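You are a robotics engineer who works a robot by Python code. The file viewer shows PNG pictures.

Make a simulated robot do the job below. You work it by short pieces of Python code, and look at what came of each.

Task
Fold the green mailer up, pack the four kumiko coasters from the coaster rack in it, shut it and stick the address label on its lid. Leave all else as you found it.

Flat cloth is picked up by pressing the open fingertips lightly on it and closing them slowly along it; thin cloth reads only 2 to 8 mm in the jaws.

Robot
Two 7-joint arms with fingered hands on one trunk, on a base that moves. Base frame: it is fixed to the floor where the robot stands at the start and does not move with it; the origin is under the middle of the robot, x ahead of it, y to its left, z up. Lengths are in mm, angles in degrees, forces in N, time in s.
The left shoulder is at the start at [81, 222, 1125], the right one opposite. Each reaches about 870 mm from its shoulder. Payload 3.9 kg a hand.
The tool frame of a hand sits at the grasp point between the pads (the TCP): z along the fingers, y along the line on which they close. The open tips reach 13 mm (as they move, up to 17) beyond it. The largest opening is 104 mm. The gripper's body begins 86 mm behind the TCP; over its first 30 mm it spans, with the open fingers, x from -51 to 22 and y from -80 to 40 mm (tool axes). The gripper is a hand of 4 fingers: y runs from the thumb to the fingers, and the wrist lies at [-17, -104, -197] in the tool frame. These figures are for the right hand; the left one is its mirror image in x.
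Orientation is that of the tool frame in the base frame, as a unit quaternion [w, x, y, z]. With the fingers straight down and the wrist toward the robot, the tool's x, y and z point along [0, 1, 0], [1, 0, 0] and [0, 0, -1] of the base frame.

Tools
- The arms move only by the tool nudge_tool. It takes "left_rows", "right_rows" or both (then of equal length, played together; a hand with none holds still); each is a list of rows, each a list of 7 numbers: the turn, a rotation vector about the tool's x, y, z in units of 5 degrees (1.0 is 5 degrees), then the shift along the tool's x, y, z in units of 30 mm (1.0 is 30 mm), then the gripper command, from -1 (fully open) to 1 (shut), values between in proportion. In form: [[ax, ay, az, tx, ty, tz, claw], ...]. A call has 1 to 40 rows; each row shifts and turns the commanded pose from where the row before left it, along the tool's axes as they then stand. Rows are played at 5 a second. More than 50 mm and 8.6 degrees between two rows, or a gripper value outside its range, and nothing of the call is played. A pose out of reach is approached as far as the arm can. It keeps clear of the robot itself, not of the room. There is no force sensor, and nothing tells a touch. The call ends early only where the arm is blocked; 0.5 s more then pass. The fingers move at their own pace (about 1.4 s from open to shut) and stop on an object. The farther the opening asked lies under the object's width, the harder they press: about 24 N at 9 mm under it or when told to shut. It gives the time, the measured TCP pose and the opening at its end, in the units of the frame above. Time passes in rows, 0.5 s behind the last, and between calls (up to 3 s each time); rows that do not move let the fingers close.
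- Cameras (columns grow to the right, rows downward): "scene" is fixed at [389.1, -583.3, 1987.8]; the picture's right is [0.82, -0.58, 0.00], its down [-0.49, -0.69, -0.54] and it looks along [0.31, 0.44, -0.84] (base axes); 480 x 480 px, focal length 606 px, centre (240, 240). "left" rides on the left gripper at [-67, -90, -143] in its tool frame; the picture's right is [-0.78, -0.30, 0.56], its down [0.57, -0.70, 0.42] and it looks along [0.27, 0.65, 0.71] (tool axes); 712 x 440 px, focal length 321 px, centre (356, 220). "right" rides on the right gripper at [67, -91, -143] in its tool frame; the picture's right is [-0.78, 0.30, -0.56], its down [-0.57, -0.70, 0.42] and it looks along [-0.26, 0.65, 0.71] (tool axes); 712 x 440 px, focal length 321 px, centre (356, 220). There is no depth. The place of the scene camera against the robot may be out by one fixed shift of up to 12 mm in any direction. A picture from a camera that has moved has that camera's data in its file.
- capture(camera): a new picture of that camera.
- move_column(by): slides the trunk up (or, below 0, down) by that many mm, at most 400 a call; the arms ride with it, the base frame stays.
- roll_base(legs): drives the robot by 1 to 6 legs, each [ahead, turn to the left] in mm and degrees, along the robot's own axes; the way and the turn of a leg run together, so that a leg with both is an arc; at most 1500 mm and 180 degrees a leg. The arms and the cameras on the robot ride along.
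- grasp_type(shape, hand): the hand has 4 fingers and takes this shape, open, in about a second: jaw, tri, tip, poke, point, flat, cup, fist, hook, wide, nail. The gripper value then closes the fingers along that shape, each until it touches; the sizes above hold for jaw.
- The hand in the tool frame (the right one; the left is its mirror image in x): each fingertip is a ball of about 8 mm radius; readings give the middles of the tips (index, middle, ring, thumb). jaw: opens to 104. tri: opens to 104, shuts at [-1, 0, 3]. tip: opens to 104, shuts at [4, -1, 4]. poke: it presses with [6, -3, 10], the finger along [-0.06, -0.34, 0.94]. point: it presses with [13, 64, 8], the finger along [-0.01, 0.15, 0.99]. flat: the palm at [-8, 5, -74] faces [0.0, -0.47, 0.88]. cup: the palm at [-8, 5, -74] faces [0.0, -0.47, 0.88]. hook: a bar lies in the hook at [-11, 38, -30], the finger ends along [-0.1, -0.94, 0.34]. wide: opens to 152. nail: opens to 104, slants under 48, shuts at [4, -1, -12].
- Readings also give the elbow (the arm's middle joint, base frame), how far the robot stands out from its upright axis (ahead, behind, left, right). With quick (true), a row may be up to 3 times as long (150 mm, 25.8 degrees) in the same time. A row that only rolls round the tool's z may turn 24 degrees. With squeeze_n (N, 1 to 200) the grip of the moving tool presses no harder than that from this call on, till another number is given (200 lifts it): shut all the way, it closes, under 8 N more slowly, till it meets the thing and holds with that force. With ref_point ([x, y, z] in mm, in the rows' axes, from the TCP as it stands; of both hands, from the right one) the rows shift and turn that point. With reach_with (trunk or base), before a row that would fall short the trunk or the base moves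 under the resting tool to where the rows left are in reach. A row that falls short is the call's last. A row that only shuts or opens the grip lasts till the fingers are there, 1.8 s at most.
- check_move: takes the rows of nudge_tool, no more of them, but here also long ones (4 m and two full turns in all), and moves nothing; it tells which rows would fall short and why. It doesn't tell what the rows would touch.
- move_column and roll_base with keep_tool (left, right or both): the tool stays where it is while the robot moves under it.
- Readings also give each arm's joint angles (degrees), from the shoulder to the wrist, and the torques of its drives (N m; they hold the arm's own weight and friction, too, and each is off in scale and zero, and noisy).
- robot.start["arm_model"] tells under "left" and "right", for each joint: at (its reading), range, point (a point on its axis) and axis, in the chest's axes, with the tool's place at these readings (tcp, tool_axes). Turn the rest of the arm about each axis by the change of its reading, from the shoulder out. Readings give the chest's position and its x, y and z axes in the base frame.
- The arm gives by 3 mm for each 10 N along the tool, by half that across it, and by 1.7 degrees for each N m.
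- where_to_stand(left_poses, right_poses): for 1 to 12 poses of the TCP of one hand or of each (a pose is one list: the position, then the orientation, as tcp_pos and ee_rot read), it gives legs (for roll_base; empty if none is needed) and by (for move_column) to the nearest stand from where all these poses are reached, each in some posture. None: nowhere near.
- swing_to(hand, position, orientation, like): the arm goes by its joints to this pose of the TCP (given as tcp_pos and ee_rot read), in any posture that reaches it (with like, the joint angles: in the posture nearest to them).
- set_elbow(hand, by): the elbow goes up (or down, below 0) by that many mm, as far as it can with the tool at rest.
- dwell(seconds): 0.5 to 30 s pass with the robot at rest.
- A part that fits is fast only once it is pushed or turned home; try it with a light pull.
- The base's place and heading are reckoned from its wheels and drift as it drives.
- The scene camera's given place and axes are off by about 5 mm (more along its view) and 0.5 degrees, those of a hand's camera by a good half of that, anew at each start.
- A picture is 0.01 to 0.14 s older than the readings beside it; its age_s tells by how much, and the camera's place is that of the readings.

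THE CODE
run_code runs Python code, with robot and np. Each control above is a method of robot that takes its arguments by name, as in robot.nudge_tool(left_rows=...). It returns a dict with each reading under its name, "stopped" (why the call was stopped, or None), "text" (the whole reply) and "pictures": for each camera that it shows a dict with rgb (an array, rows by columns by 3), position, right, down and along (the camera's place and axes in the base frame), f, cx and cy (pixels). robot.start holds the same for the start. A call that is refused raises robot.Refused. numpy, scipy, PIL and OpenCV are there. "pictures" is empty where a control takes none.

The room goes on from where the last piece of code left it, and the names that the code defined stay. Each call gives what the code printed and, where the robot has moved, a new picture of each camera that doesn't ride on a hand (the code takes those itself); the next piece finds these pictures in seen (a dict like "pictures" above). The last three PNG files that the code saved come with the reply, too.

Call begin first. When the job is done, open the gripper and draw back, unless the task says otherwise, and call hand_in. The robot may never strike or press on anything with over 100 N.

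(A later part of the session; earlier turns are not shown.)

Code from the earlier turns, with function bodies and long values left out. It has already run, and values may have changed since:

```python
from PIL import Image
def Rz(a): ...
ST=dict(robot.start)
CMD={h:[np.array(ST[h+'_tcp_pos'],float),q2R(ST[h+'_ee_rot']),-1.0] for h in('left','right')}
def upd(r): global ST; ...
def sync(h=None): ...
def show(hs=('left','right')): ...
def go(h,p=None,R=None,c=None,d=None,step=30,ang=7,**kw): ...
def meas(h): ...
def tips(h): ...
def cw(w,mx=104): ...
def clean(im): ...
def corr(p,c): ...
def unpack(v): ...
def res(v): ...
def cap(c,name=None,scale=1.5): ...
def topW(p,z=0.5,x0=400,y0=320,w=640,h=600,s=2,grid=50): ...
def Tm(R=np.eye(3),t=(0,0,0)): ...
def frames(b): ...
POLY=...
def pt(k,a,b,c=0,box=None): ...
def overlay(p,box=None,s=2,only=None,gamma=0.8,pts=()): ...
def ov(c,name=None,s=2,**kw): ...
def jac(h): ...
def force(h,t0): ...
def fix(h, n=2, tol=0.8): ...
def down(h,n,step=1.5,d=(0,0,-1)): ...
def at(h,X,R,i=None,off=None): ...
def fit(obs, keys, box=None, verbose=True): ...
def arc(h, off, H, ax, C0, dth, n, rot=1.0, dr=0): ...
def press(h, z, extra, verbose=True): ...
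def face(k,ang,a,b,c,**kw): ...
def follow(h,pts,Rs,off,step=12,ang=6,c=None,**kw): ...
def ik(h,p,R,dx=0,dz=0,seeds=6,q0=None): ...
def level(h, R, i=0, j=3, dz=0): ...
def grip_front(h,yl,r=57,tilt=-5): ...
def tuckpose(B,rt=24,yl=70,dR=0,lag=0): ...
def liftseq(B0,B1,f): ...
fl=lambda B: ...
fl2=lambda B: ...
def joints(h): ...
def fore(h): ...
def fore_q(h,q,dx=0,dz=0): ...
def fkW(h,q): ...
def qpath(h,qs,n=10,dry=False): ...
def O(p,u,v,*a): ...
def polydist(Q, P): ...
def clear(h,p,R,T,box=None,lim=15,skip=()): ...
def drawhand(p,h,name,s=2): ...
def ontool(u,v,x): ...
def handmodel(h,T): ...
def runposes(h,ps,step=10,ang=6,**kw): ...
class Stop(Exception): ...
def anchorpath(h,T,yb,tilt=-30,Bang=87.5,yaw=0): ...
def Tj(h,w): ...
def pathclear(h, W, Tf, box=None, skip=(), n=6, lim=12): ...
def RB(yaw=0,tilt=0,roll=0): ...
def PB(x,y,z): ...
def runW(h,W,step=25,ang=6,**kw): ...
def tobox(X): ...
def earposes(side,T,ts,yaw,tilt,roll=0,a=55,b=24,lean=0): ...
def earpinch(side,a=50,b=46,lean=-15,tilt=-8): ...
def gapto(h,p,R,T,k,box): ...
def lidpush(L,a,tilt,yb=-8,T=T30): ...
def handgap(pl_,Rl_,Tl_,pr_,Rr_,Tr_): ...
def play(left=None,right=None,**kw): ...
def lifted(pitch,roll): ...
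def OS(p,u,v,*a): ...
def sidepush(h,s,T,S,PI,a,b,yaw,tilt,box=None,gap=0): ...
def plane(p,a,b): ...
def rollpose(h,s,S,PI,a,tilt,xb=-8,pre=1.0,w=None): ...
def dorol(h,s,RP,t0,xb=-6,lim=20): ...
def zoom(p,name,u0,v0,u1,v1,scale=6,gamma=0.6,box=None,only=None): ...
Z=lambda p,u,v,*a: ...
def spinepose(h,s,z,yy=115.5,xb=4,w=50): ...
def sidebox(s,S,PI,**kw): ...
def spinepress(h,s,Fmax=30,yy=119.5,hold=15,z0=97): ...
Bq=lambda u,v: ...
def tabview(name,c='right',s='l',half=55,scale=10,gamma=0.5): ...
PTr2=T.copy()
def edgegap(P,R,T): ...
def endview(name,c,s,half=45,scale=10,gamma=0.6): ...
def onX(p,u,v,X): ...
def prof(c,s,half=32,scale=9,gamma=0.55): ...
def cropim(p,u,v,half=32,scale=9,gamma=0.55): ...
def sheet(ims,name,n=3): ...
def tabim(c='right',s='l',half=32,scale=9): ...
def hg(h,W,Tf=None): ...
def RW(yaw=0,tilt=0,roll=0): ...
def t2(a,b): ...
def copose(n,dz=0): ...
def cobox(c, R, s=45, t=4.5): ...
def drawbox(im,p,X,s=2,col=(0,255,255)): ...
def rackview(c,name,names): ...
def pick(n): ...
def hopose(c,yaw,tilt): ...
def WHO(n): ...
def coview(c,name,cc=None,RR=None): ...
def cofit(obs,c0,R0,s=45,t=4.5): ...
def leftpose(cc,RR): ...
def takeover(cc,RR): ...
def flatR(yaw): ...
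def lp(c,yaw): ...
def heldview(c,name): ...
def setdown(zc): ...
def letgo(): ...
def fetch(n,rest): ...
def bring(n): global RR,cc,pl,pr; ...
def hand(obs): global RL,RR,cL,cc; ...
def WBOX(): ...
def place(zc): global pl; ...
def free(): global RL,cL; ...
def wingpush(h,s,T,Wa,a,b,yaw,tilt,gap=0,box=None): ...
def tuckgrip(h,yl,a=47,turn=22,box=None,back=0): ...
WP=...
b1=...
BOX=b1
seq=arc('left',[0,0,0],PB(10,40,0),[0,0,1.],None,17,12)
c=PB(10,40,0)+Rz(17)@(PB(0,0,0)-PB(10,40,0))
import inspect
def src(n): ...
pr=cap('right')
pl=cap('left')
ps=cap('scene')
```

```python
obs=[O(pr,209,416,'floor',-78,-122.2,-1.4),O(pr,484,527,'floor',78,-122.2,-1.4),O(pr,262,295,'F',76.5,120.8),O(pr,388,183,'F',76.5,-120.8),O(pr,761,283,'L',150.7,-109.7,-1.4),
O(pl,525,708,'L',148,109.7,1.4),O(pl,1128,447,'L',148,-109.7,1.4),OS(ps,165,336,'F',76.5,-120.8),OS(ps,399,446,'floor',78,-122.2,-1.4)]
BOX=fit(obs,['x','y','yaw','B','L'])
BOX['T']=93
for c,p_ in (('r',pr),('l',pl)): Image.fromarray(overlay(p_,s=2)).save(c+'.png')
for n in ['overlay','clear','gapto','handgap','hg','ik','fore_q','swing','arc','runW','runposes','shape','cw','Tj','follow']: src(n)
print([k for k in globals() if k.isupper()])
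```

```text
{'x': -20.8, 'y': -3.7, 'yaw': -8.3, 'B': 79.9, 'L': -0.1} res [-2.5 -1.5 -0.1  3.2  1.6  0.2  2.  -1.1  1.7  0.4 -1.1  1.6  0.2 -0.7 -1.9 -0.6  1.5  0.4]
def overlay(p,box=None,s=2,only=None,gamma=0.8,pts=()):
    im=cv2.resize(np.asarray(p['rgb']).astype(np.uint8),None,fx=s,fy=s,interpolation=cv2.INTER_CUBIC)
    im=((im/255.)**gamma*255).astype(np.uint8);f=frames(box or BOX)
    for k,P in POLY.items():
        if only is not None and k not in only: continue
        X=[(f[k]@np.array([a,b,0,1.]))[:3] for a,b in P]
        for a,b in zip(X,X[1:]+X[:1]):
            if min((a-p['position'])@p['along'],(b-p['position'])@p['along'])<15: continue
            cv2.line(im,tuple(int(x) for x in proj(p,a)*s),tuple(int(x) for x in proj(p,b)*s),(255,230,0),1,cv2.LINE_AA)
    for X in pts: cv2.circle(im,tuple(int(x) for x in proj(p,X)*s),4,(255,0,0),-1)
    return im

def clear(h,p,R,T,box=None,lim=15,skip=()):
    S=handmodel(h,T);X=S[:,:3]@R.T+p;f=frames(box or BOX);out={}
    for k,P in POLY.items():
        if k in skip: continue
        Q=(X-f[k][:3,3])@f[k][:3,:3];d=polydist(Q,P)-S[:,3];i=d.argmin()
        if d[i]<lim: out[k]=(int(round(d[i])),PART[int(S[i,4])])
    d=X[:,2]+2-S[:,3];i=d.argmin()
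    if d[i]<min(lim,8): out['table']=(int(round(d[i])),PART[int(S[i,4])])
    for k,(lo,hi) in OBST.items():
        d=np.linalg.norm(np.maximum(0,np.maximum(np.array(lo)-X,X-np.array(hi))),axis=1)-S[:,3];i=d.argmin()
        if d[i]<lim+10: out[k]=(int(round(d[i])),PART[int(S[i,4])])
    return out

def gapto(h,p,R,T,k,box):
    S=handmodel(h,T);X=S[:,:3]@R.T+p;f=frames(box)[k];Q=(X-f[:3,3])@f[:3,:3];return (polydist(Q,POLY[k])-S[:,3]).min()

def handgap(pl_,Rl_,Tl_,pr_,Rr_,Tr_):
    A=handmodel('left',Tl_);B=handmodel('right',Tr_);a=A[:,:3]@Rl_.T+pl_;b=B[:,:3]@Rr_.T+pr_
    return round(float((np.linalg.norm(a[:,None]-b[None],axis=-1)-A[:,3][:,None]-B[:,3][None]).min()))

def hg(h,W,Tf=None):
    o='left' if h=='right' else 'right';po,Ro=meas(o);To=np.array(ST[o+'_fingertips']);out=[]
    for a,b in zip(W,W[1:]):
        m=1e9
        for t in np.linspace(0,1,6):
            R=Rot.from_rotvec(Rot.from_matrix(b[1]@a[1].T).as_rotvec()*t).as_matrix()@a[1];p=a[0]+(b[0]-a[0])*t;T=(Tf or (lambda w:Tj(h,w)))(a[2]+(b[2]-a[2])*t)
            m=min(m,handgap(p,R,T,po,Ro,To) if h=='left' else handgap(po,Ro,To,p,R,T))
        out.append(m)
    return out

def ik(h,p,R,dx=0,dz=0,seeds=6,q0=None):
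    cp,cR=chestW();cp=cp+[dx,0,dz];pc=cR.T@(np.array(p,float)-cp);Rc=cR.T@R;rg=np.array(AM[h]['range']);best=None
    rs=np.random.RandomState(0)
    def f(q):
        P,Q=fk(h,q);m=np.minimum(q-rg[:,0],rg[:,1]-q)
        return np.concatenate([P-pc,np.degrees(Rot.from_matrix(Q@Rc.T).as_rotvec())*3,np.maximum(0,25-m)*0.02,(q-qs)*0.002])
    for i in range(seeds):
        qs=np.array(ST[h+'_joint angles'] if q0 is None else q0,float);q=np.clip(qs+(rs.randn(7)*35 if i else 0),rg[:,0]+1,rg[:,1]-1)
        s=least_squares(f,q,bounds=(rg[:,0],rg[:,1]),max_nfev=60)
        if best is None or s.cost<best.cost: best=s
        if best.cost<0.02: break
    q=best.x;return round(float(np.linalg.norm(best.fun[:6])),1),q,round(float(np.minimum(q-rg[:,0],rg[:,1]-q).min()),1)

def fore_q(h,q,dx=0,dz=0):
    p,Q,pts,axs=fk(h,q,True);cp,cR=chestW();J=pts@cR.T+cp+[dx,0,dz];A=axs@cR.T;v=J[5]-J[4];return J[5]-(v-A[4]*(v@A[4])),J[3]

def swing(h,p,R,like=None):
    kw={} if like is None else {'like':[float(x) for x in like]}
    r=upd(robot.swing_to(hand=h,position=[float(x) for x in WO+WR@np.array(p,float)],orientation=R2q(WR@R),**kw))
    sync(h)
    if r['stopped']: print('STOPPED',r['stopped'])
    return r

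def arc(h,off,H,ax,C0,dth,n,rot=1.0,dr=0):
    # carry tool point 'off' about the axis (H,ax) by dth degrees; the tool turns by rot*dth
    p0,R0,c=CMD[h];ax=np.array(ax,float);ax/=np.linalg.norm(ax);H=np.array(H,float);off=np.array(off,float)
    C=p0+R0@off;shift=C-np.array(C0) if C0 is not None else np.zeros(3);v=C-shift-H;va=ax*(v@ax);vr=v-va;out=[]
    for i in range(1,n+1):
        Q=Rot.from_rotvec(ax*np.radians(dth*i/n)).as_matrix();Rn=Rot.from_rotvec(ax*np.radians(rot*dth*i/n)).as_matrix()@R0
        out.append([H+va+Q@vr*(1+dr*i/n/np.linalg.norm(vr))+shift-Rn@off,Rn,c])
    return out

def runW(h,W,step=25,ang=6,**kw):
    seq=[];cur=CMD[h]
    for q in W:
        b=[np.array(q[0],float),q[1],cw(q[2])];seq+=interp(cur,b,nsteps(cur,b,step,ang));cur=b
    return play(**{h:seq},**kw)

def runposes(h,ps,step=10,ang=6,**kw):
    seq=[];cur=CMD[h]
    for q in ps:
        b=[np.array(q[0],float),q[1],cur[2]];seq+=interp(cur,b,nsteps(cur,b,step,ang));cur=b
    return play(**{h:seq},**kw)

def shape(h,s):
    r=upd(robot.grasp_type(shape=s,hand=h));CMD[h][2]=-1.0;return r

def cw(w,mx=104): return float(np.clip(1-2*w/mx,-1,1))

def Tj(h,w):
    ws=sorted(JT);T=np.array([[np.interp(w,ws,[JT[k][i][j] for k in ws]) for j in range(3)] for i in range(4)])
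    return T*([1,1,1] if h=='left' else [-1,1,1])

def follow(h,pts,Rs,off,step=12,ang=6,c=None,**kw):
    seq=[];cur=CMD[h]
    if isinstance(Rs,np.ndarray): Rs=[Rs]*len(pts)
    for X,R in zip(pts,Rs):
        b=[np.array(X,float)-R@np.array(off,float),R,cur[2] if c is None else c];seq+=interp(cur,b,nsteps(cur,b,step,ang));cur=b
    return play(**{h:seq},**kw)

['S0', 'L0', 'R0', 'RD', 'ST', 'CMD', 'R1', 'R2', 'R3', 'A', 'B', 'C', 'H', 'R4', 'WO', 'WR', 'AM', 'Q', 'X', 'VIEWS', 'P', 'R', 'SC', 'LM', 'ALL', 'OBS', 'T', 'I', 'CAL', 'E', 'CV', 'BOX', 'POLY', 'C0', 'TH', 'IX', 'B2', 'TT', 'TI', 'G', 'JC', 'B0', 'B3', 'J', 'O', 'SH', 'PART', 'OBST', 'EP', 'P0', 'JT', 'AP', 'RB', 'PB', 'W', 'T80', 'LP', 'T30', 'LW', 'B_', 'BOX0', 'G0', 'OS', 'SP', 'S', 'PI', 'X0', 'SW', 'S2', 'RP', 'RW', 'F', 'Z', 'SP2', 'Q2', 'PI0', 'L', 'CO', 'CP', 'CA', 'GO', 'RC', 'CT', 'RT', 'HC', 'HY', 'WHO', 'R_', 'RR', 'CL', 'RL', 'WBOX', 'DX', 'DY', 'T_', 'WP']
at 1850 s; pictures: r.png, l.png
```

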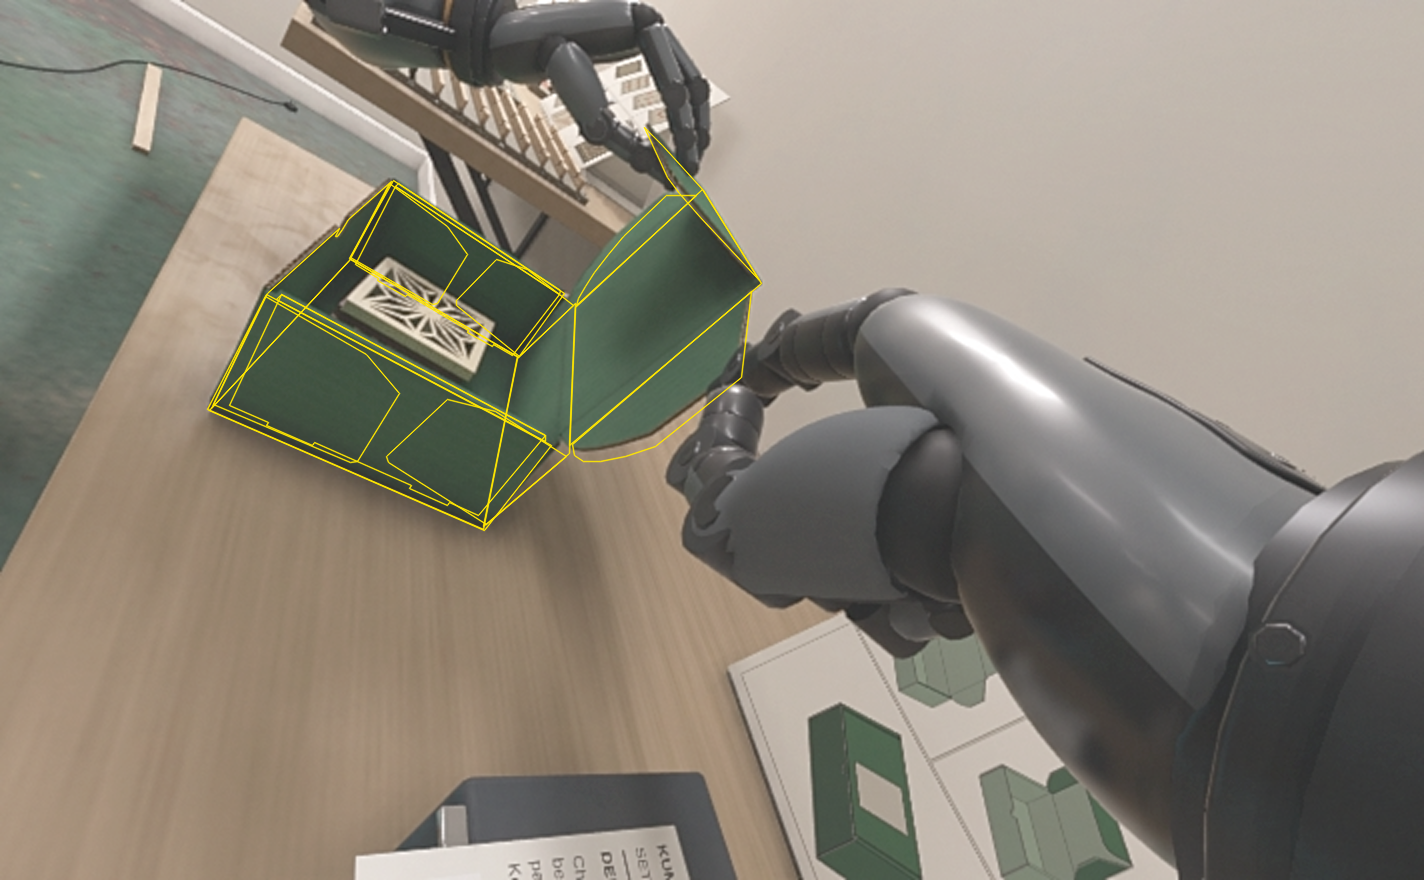

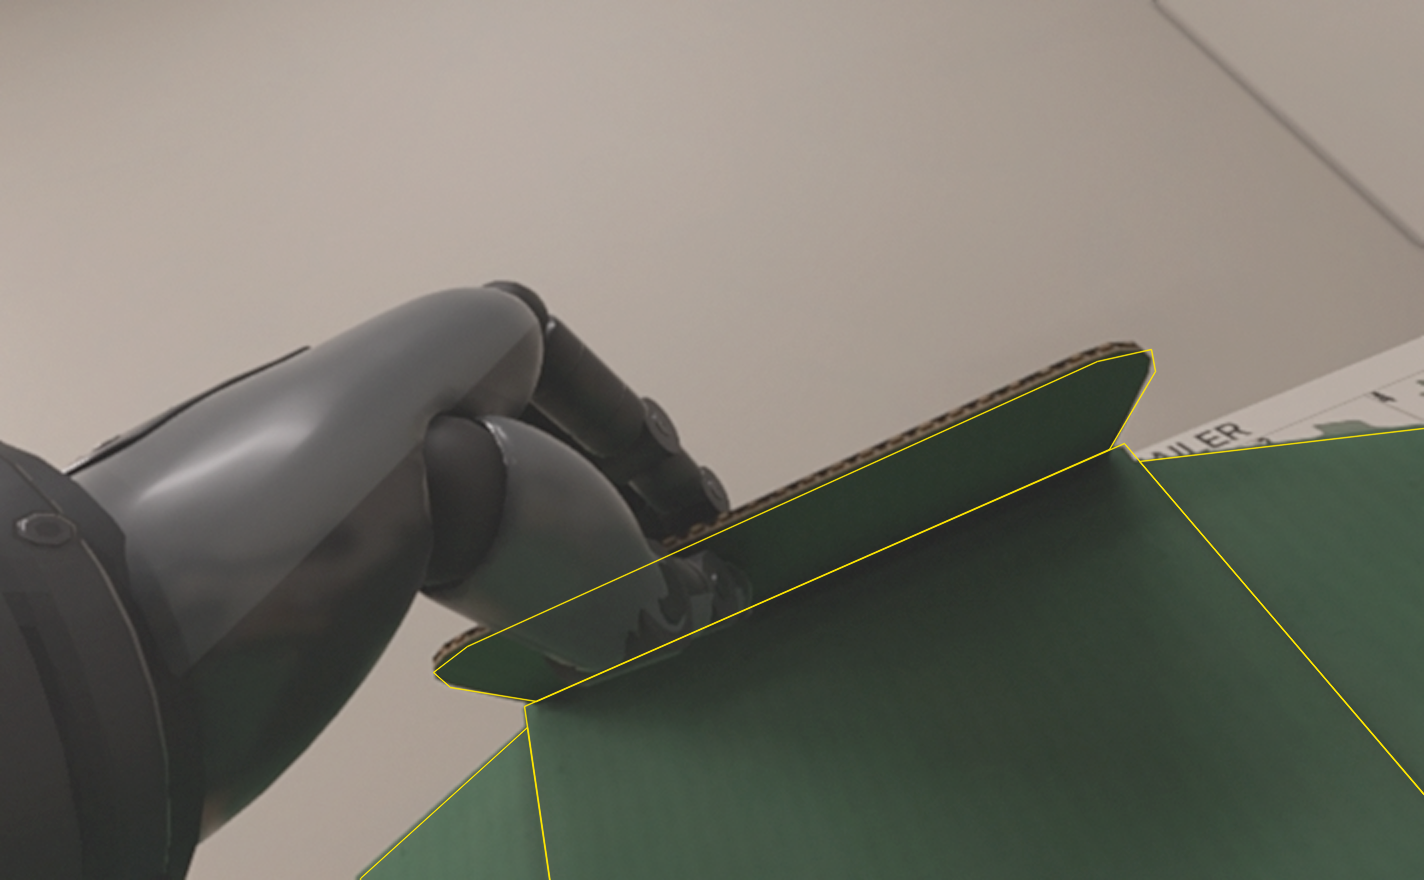

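```python
BOX.update(B=83,L=-5.5,T=93)
b=fit(obs,['x','y','yaw','L'],dict(BOX)); 
p,R=meas('left'); f=frames(b)['T']; print('tips in T frame',((tips('left')-f[:3,3])@f[:3,:3]).round(1)); print('R in T', (f[:3,:3].T@R).round(2))
BOX=b
for turn in (10,22,32):
    g=tuckgrip('left',-72,turn=turn); e=ik('left',g[0],g[1],seeds=1); print(turn,g[0].round(),e[0],e[1].round(),e[2],clear('left',g[0],g[1],Tj('left',3),skip=('T',)))
    for (Wa,a,bb,yw,tl) in [(0,54,92,95,-27),(45,54,92,90,-30),(99,54,92,80,-34),(115,54,92,80,-34)]:
        q=wingpush('right','r',PTr2,Wa,a,bb,yw,tl); e=ik('right',q[0],q[1],seeds=1)
        print('   ',Wa,q[0].round(),'hg',handgap(g[0],g[1],Tj('left',3),q[0],q[1],PTr2),'ik',e[0],e[2],'L clear',clear('left',g[0],g[1],Tj('left',3),box=q[2],skip=('T',)),'R',clear('right',q[0],q[1],PTr2,box=q[2],skip=('Wr',)))
print(WP); print(POLY['T'])
```

```text
{'x': -20.8, 'y': -3.7, 'yaw': -8.3, 'L': -4.8} res [-2.4 -1.5 -0.1  3.2  1.6  0.2  2.  -1.1  1.5  0.5 -1.1  1.7  0.4 -0.6 -1.8 -0.6  1.5  0.4]
tips in T frame [[44.4 16.6 -7.2]
 [39.4 34.2 -8.4]
 [37.2 53.6 -8. ]
 [45.9 23.4  4.8]]
R in T [[-0.3 -0.1 -1. ]
 [ 1.   0.  -0.3]
 [ 0.1 -1.   0.1]]
10 [ 35. -84. 230.] 0.0 [  0.   0. -41. 109.  62.  24. -70.] 23.0 {}
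    0 [  81. -238.  135.] hg 101 ik 0.0 30.8 L clear {} R {}
    45 [  35. -222.  141.] hg 78 ik 0.0 42.8 L clear {} R {}
    99 [  10. -173.  142.] hg 35 ik 0.0 58.3 L clear {} R {}
    115 [  14. -158.  142.] hg 24 ik 0.0 58.2 L clear {'Wr': (2, 'thumb')} R {}
22 [ 36. -84. 230.] 0.0 [  0.   1. -38. 106.  35.  17. -34.] 23.6 {}
    0 [  81. -238.  135.] hg 101 ik 0.0 30.8 L clear {} R {}
    45 [  35. -222.  141.] hg 79 ik 0.0 42.8 L clear {} R {}
    99 [  10. -173.  142.] hg 38 ik 0.0 58.3 L clear {} R {}
    115 [  14. -158.  142.] hg 27 ik 0.0 58.2 L clear {'Wr': (5, 'thumb')} R {}
32 [ 36. -83. 230.] 0.0 [  5.   6. -38. 101.  17.  19.  -5.] 28.8 {}
    0 [  81. -238.  135.] hg 101 ik 0.0 30.8 L clear {} R {}
    45 [  35. -222.  141.] hg 79 ik 0.0 42.8 L clear {} R {}
    99 [  10. -173.  142.] hg 41 ik 0.0 58.3 L clear {} R {}
    115 [  14. -158.  142.] hg 29 ik 0.0 58.2 L clear {'Wr': (8, 'thumb')} R {}
[(0, 54, 92, 95, -27), (15, 54, 92, 92, -27), (30, 54, 92, 90, -27), (45, 54, 92, 87, -27), (60, 54, 92, 84, -28), (75, 54, 92, 82, -30), (88, 54, 92, 80, -32), (99, 54, 92, 80, -34)]
[(0, -104.8), (48, -104.8), (63, -99), (69.5, -84), (69.5, 84), (63, 99), (48, 104.8), (0, 104.8)]
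at 1850 s; pictures: none, as the robot has not moved
```

```python
sync('left')
go('left',c=cw(36)); upd(robot.dwell(seconds=1.0))
pr=ov('right','r.png'); pl=ov('left','l.png'); show()
```

```text
left p [ 53.2  10.1 234.6] err [-0.1 -0.3 -0.1] rerr [-0.3  0.3  0. ] w 35.2 q [ -8.1  -6.5 -27.3 112.6  12.5   2.9 -15.8]
right p [   4.6 -323.8  179.6] err [ 0.7 -0.5 -0.1] rerr [-0.4 -0.1 -0. ] w 96.0 q [ 14.5  70.3 -20.9  77.1 -41.5  67.7  89.4]
t 1852.7 stopped None
at 1853 s; pictures: scene, r.png, l.png
```

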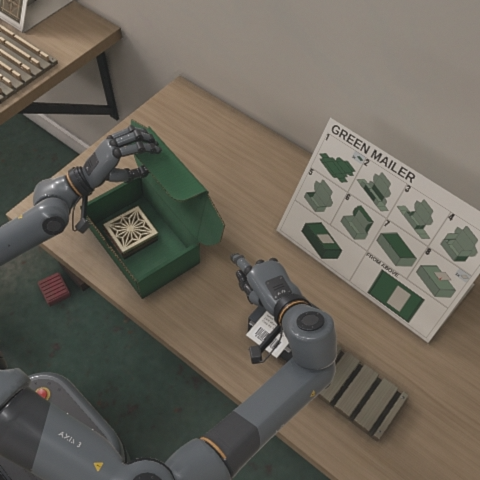

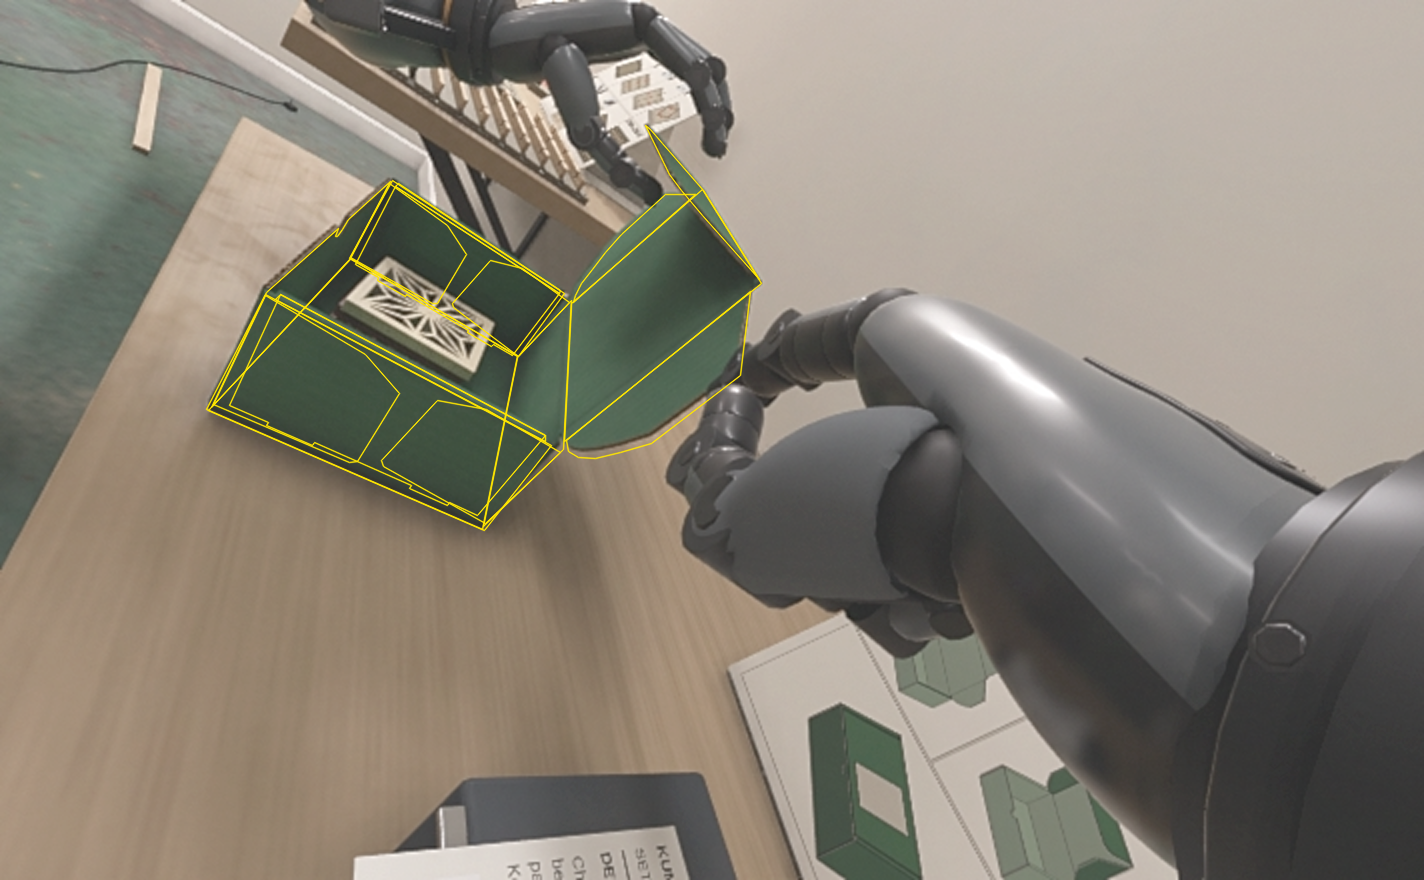

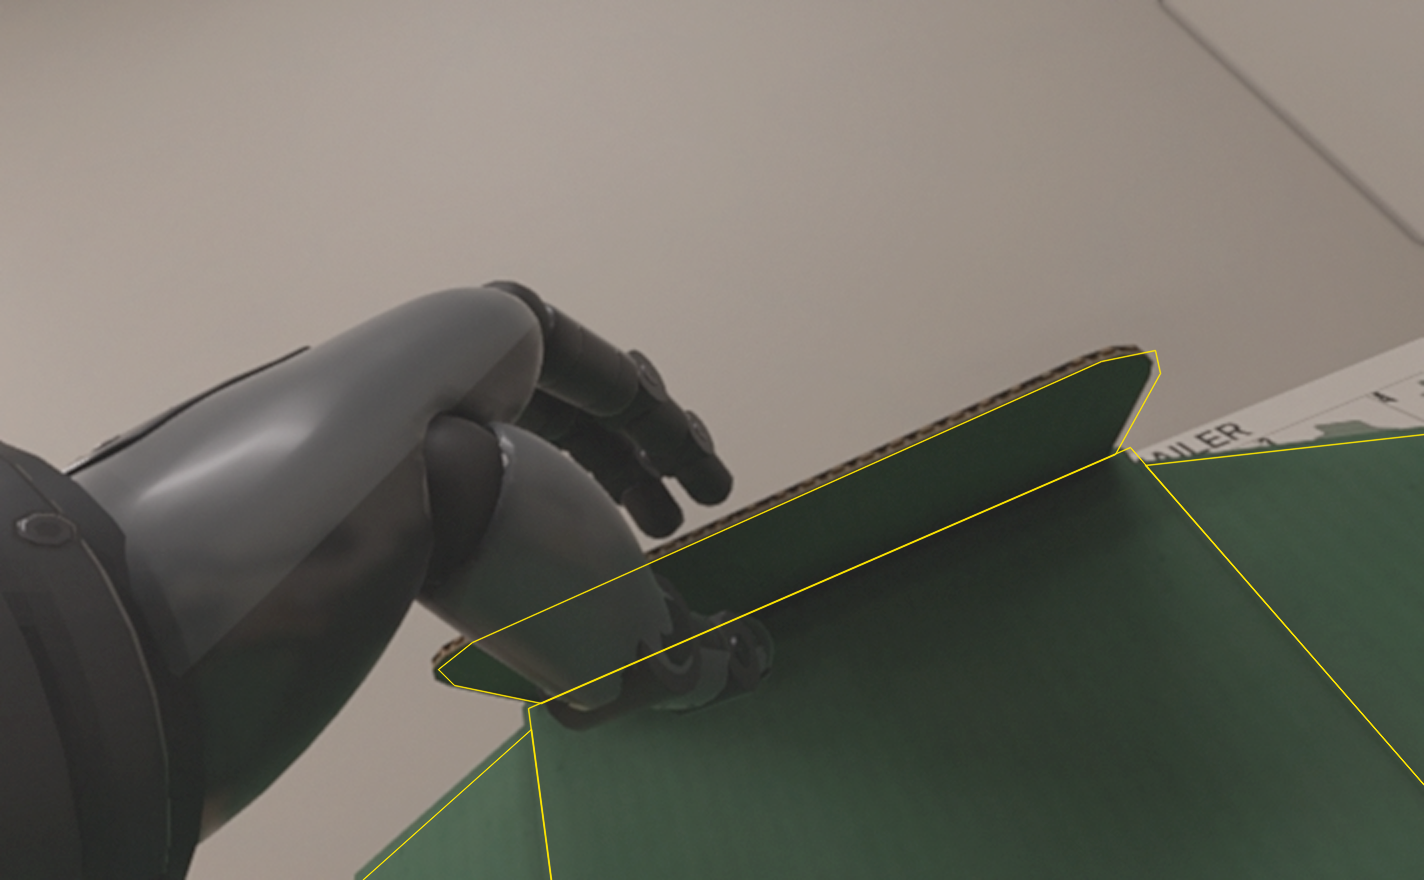

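```python
g=tuckgrip('left',-72,a=45,turn=28)
g[0]=g[0]+[0,0,1.5]
W=[[CMD['left'][0],CMD['left'][1],36],[g[0],g[1],36]]
pathclear('left',W,lambda w:Tj('left',w)); print(hg('left',W))
runW('left',W[1:],step=15); fix('left')
go('left',c=1,squeeze_n=24); upd(robot.dwell(seconds=0.5))
f=frames(BOX)['T']; print('tips in T frame',((tips('left')-f[:3,3])@f[:3,:3]).round(1))
pr=ov('right','r.png'); pl=ov('left','l.png'); show()
```

```text
[ 38. -84. 231.] {'T': (11, 'thumb')} ik 0.0 24.9 fore [-164.    4.  169.] elb [-430.  215.  126.]
[165]
tips in T frame [[ 47.5 -78.9  -6.8]
 [ 39.4 -62.8  -7.5]
 [ 32.5 -44.4  -8. ]
 [ 45.8 -71.4   5.3]]
left p [ 38.5 -83.8 232.9] err [ 0.7 -0.2  1.4] rerr [-0.6 -0.1 -0. ] w 0.0 q [  4.4   5.8 -39.2 103.5  31.1  18.4 -21.8]
right p [   4.7 -323.7  179.5] err [ 0.9 -0.4 -0.2] rerr [-0.5 -0.2 -0. ] w 96.0 q [ 14.5  70.2 -21.   77.  -41.6  67.7  89.3]
t 1856.8 stopped None
at 1857 s; pictures: scene, r.png, l.png
```

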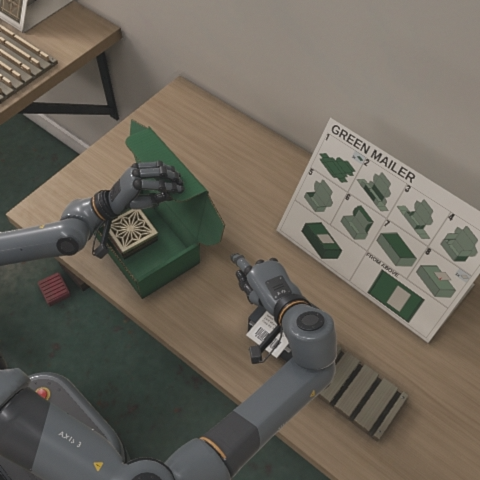

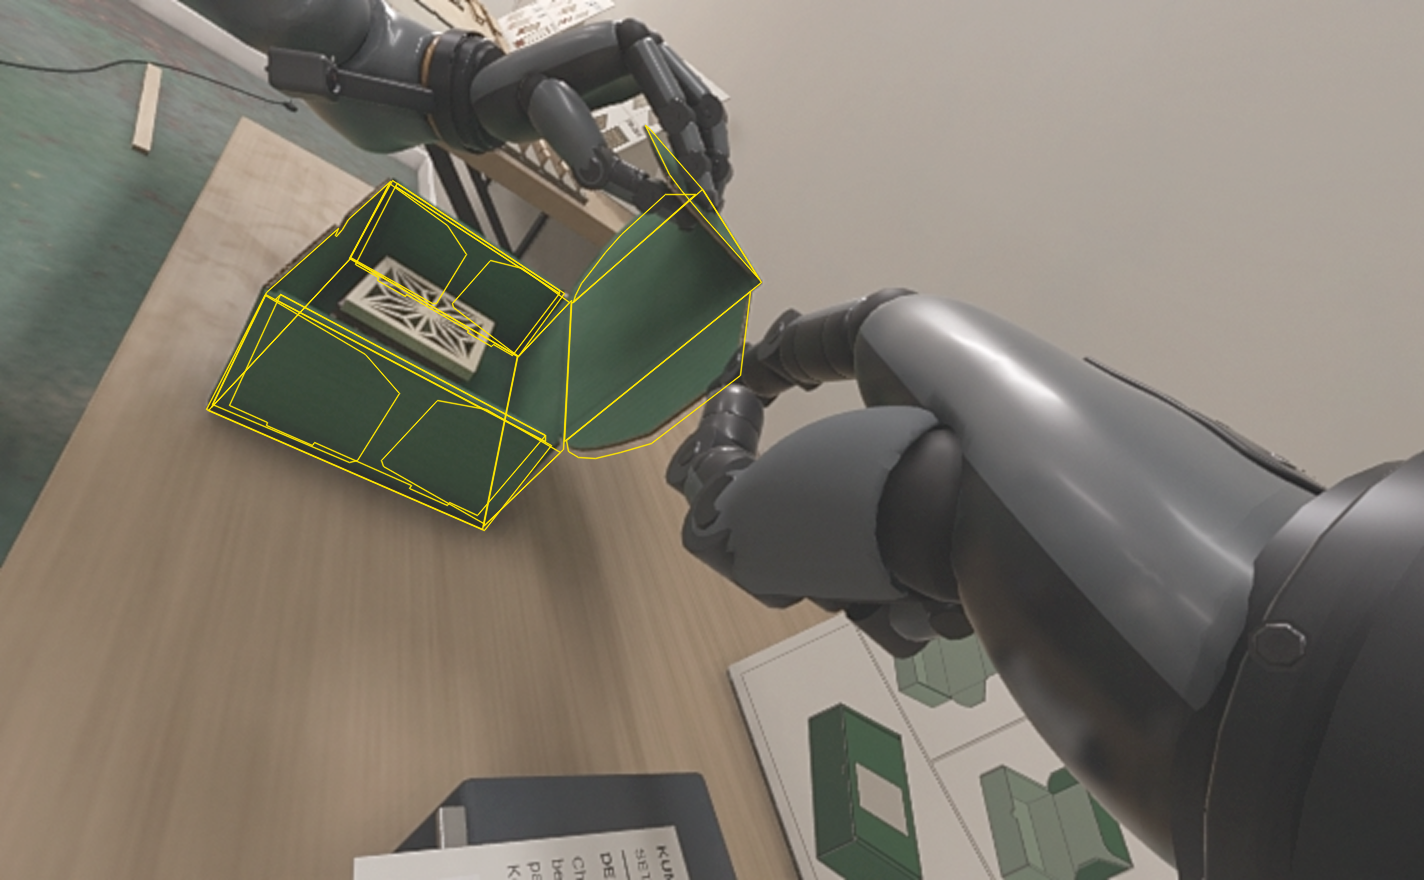

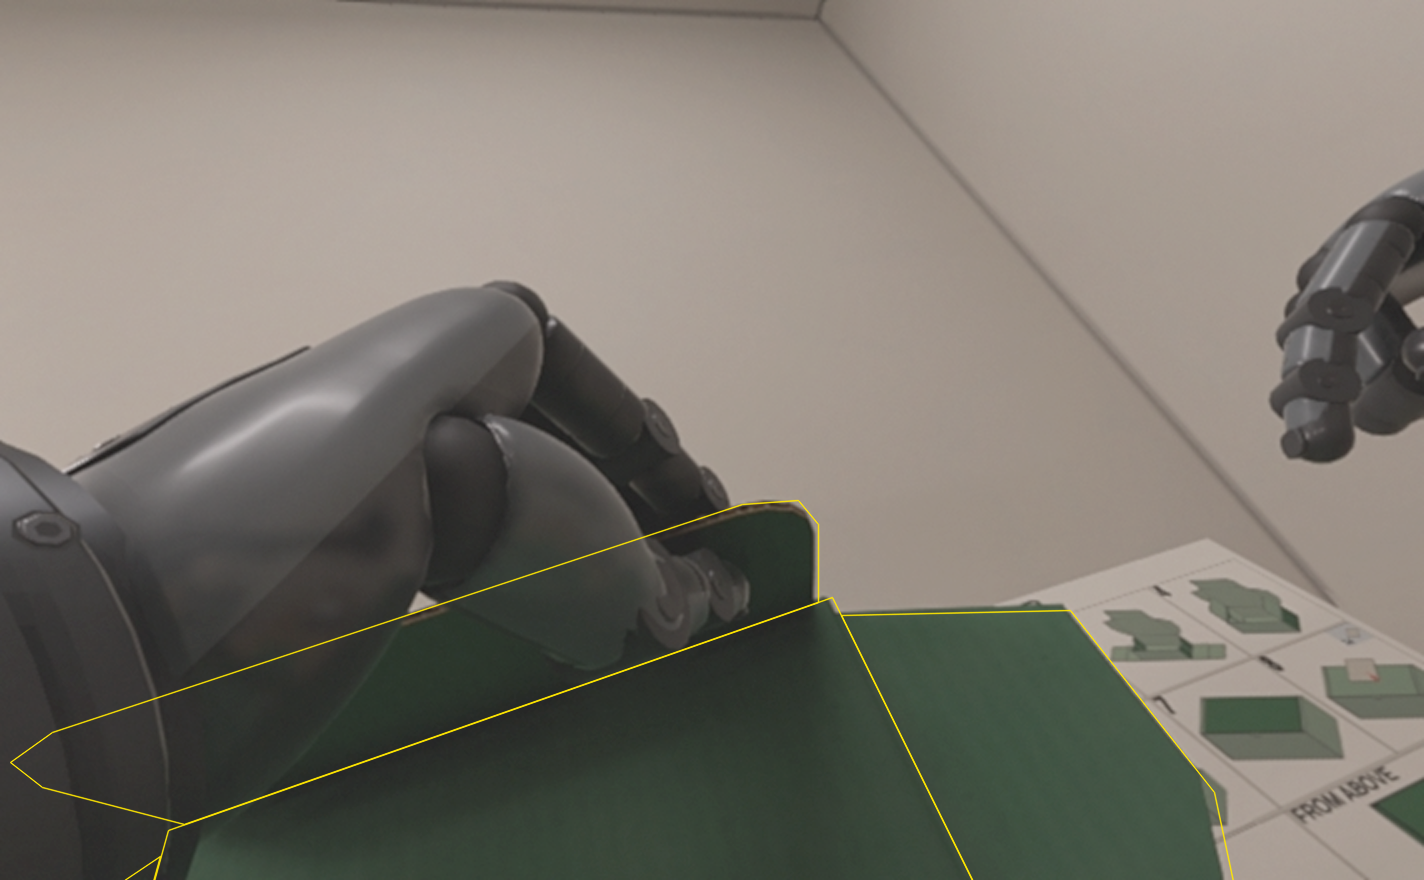

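```python
WP=[(0,57,92,95,-27),(15,56,92,92,-27),(30,55,92,90,-27),(45,54,92,87,-27),(60,53,92,84,-28),(75,52,92,82,-30),(88,52,92,80,-32),(100,52,92,80,-34),(112,52,92,80,-34)]
PS=[wingpush('right','r',PTr2,*w) for w in WP]
q0=wingpush('right','r',PTr2,*WP[0],gap=14); q00=[q0[0]+Rz(BOX['yaw'])@np.array([0,-45,15.]),q0[1]]
W=[[CMD['right'][0],CMD['right'][1],104],[q00[0],q00[1],104],[q0[0],q0[1],104]]
pathclear('right',W,lambda w:PTr2); print(hg('right',W,lambda w:PTr2))
runposes('right',[q00,q0],step=20); fix('right')
tq0=np.array(ST['right_joint torques']); tl0=np.array(ST['left_joint torques'])
runposes('right',PS[:4],step=5)
print('F',force('right',tq0),'FL',force('left',tl0))
pr=ov('right','r.png',box=PS[3][2]); pl=ov('left','l.png',box=PS[3][2]); show()
```

```text
[  88. -288.  147.] {} ik 0.0 23.5 fore [  71. -495.  223.] elb [-237. -389.  328.]
[  94. -243.  132.] {} ik 0.0 27.7 fore [  81. -451.  207.] elb [-236. -377.  310.]
[141, 113]
F [ 4.3  0.3 -1.3] FL [-1.3  1.6 -1.3]
left p [ 37.2 -82.4 233.7] err [-0.6  1.2  2.2] rerr [-0.5 -0.  -0.3] w 0.0 q [  4.3   6.  -39.2 103.7  31.2  18.2 -21.7]
right p [  32.4 -221.7  144.3] err [0.7 2.2 0.2] rerr [-0.5  0.1  0.4] w 96.0 q [ 28.6  58.5 -33.5  71.4 -48.3  68.7  88.6]
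t 1863.2 stopped None
at 1863 s; pictures: scene, r.png, l.png
```

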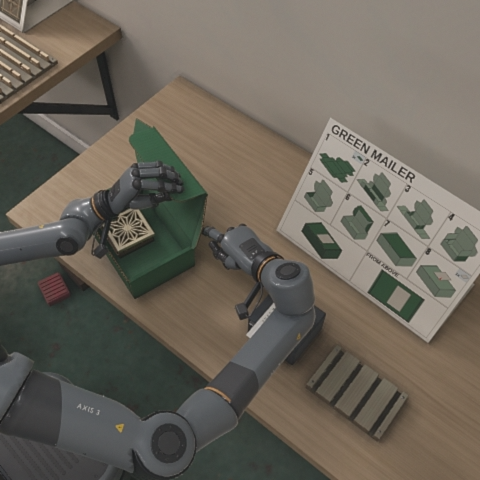

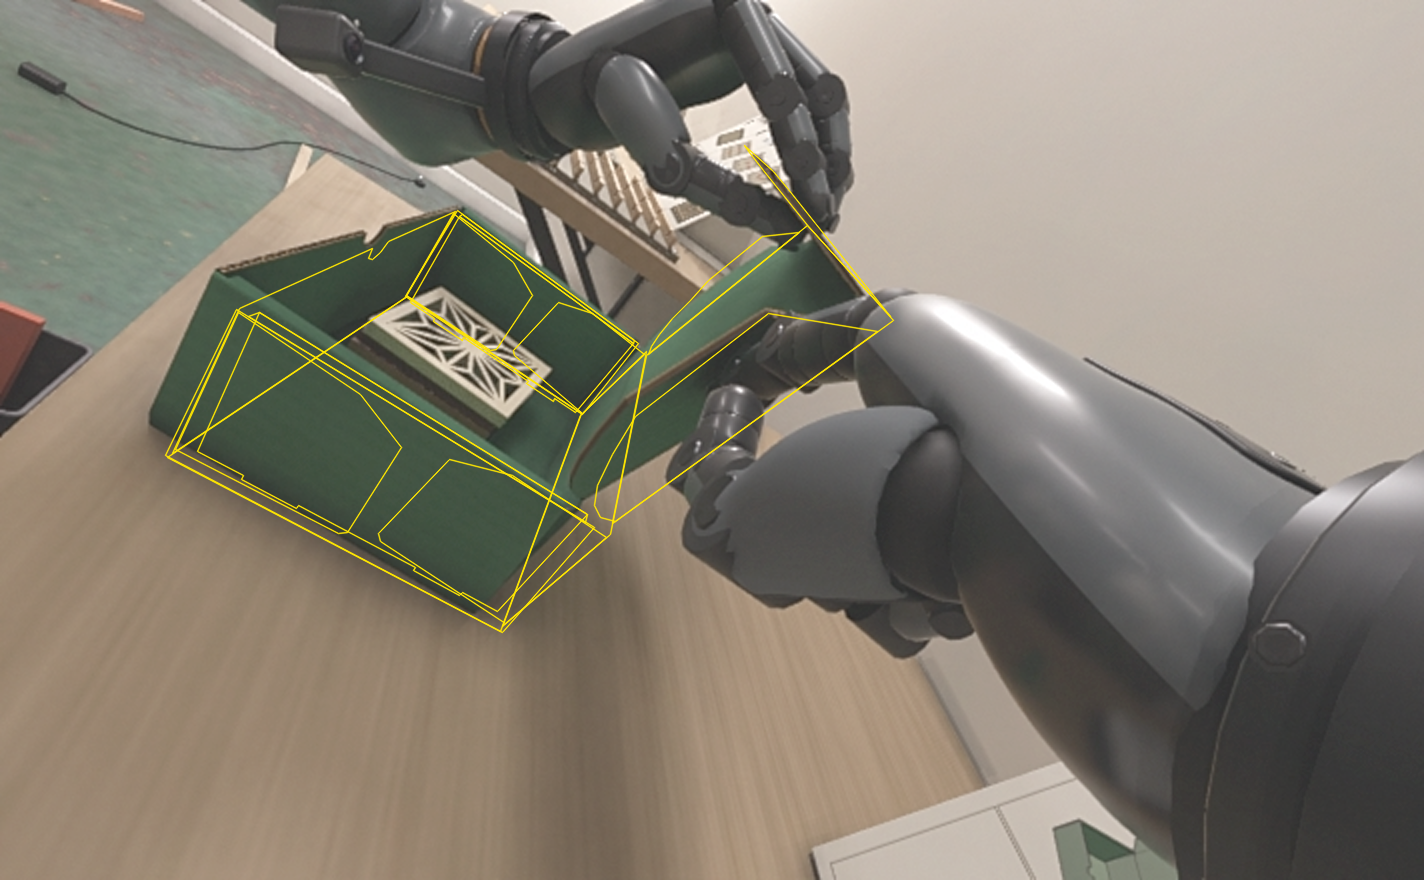

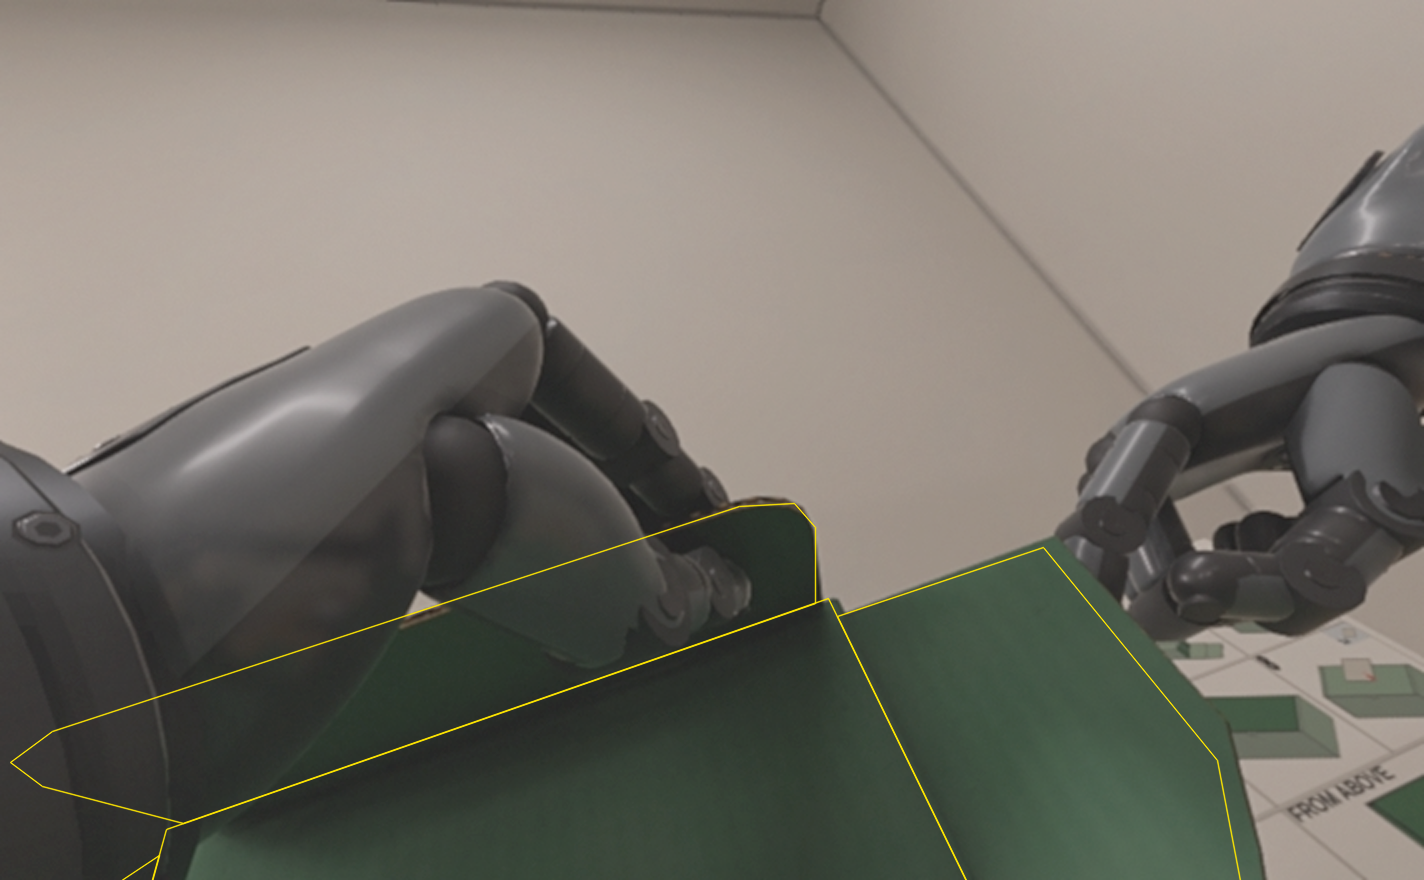

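```python
obs=[O(pr,150,420,'floor',-78,-122.2,-1.4),O(pr,490,603,'floor',78,-122.2,-1.4),O(pr,215,272,'F',76.5,120.8),O(pr,458,208,'F',76.5,-120.8),O(pr,768,311,'Wr',67.5,118.5),O(pr,632,397,'Wr',67.5,63),
O(pl,1055,537,'Wr',67.5,118.5),O(pl,1228,712,'Wr',67.5,63),O(pl,835,599,'L',149.7,-109.7)]
print(POLY['Wr'])
b=fit(obs,['x','y','z','yaw','roll','L','Wr'],dict(BOX,Wr=40))
```

```text
[(0, 2), (14, 4), (28, 12), (42, 25), (55, 43), (67.5, 63), (67.5, 118.5), (0, 142.5)]
{'x': -27.7, 'y': 3.7, 'z': 4.9, 'yaw': -11.5, 'roll': 0.6, 'L': -10.4, 'Wr': 39.4} res [-1.8 -0.2 -5.4  5.2  0.7 -1.4  3.2 -4.   4.9 -1.8 -0.7  1.3 -2.3 -3.7 -0.5  6.4  0.7 -2.4]
at 1863 s; pictures: none, as the robot has not moved
```

```python
b=fit(obs,['x','y','z','yaw','roll','pitch','L','Wr'],dict(BOX,Wr=40,pitch=0))
BOX.update(b)
PS=[wingpush('right','r',PTr2,*w) for w in WP]
print(CMD['right'][0].round(),[q[0].round() for q in PS[3:]])
runposes('right',PS[3:6],step=5)
print('F',force('right',tq0),'FL',force('left',tl0))
pr=ov('right','r.png',box=PS[5][2]); pl=ov('left','l.png',box=PS[5][2]); show()
```

```text
{'x': -25.2, 'y': 8.8, 'z': 2.8, 'yaw': -12.9, 'roll': 1.1, 'pitch': -3.0, 'L': -15.2, 'Wr': 36.0} res [ 1.3  1.6 -4.8  1.3 -2.9  0.1  3.2 -1.3  5.5 -0.8 -1.6 -0.3 -1.5 -3.5 -0.4  5.1 -0.1 -2.2]
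[  32. -224.  144.] [array([  17., -220.,  150.]), array([   8., -207.,  152.]), array([   3., -193.,  153.]), array([   0., -180.,  152.]), array([   2., -168.,  151.]), array([   5., -157.,  151.])]
F [ 7.8  3.6 -0.3] FL [-2.   1.8 -1.6]
left p [ 37.2 -82.1 233.7] err [-0.7  1.4  2.2] rerr [-0.6 -0.1 -0.1] w 0.0 q [  4.2   5.9 -39.2 103.6  31.2  18.3 -21.7]
right p [   2.4 -188.6  153. ] err [-0.2  4.5  0.5] rerr [-0.4  0.2  0.4] w 0.2 q [ 15.5  61.9 -26.7  89.8 -49.3  52.5  96.5]
t 1866.1 stopped None
at 1866 s; pictures: scene, r.png, l.png
```

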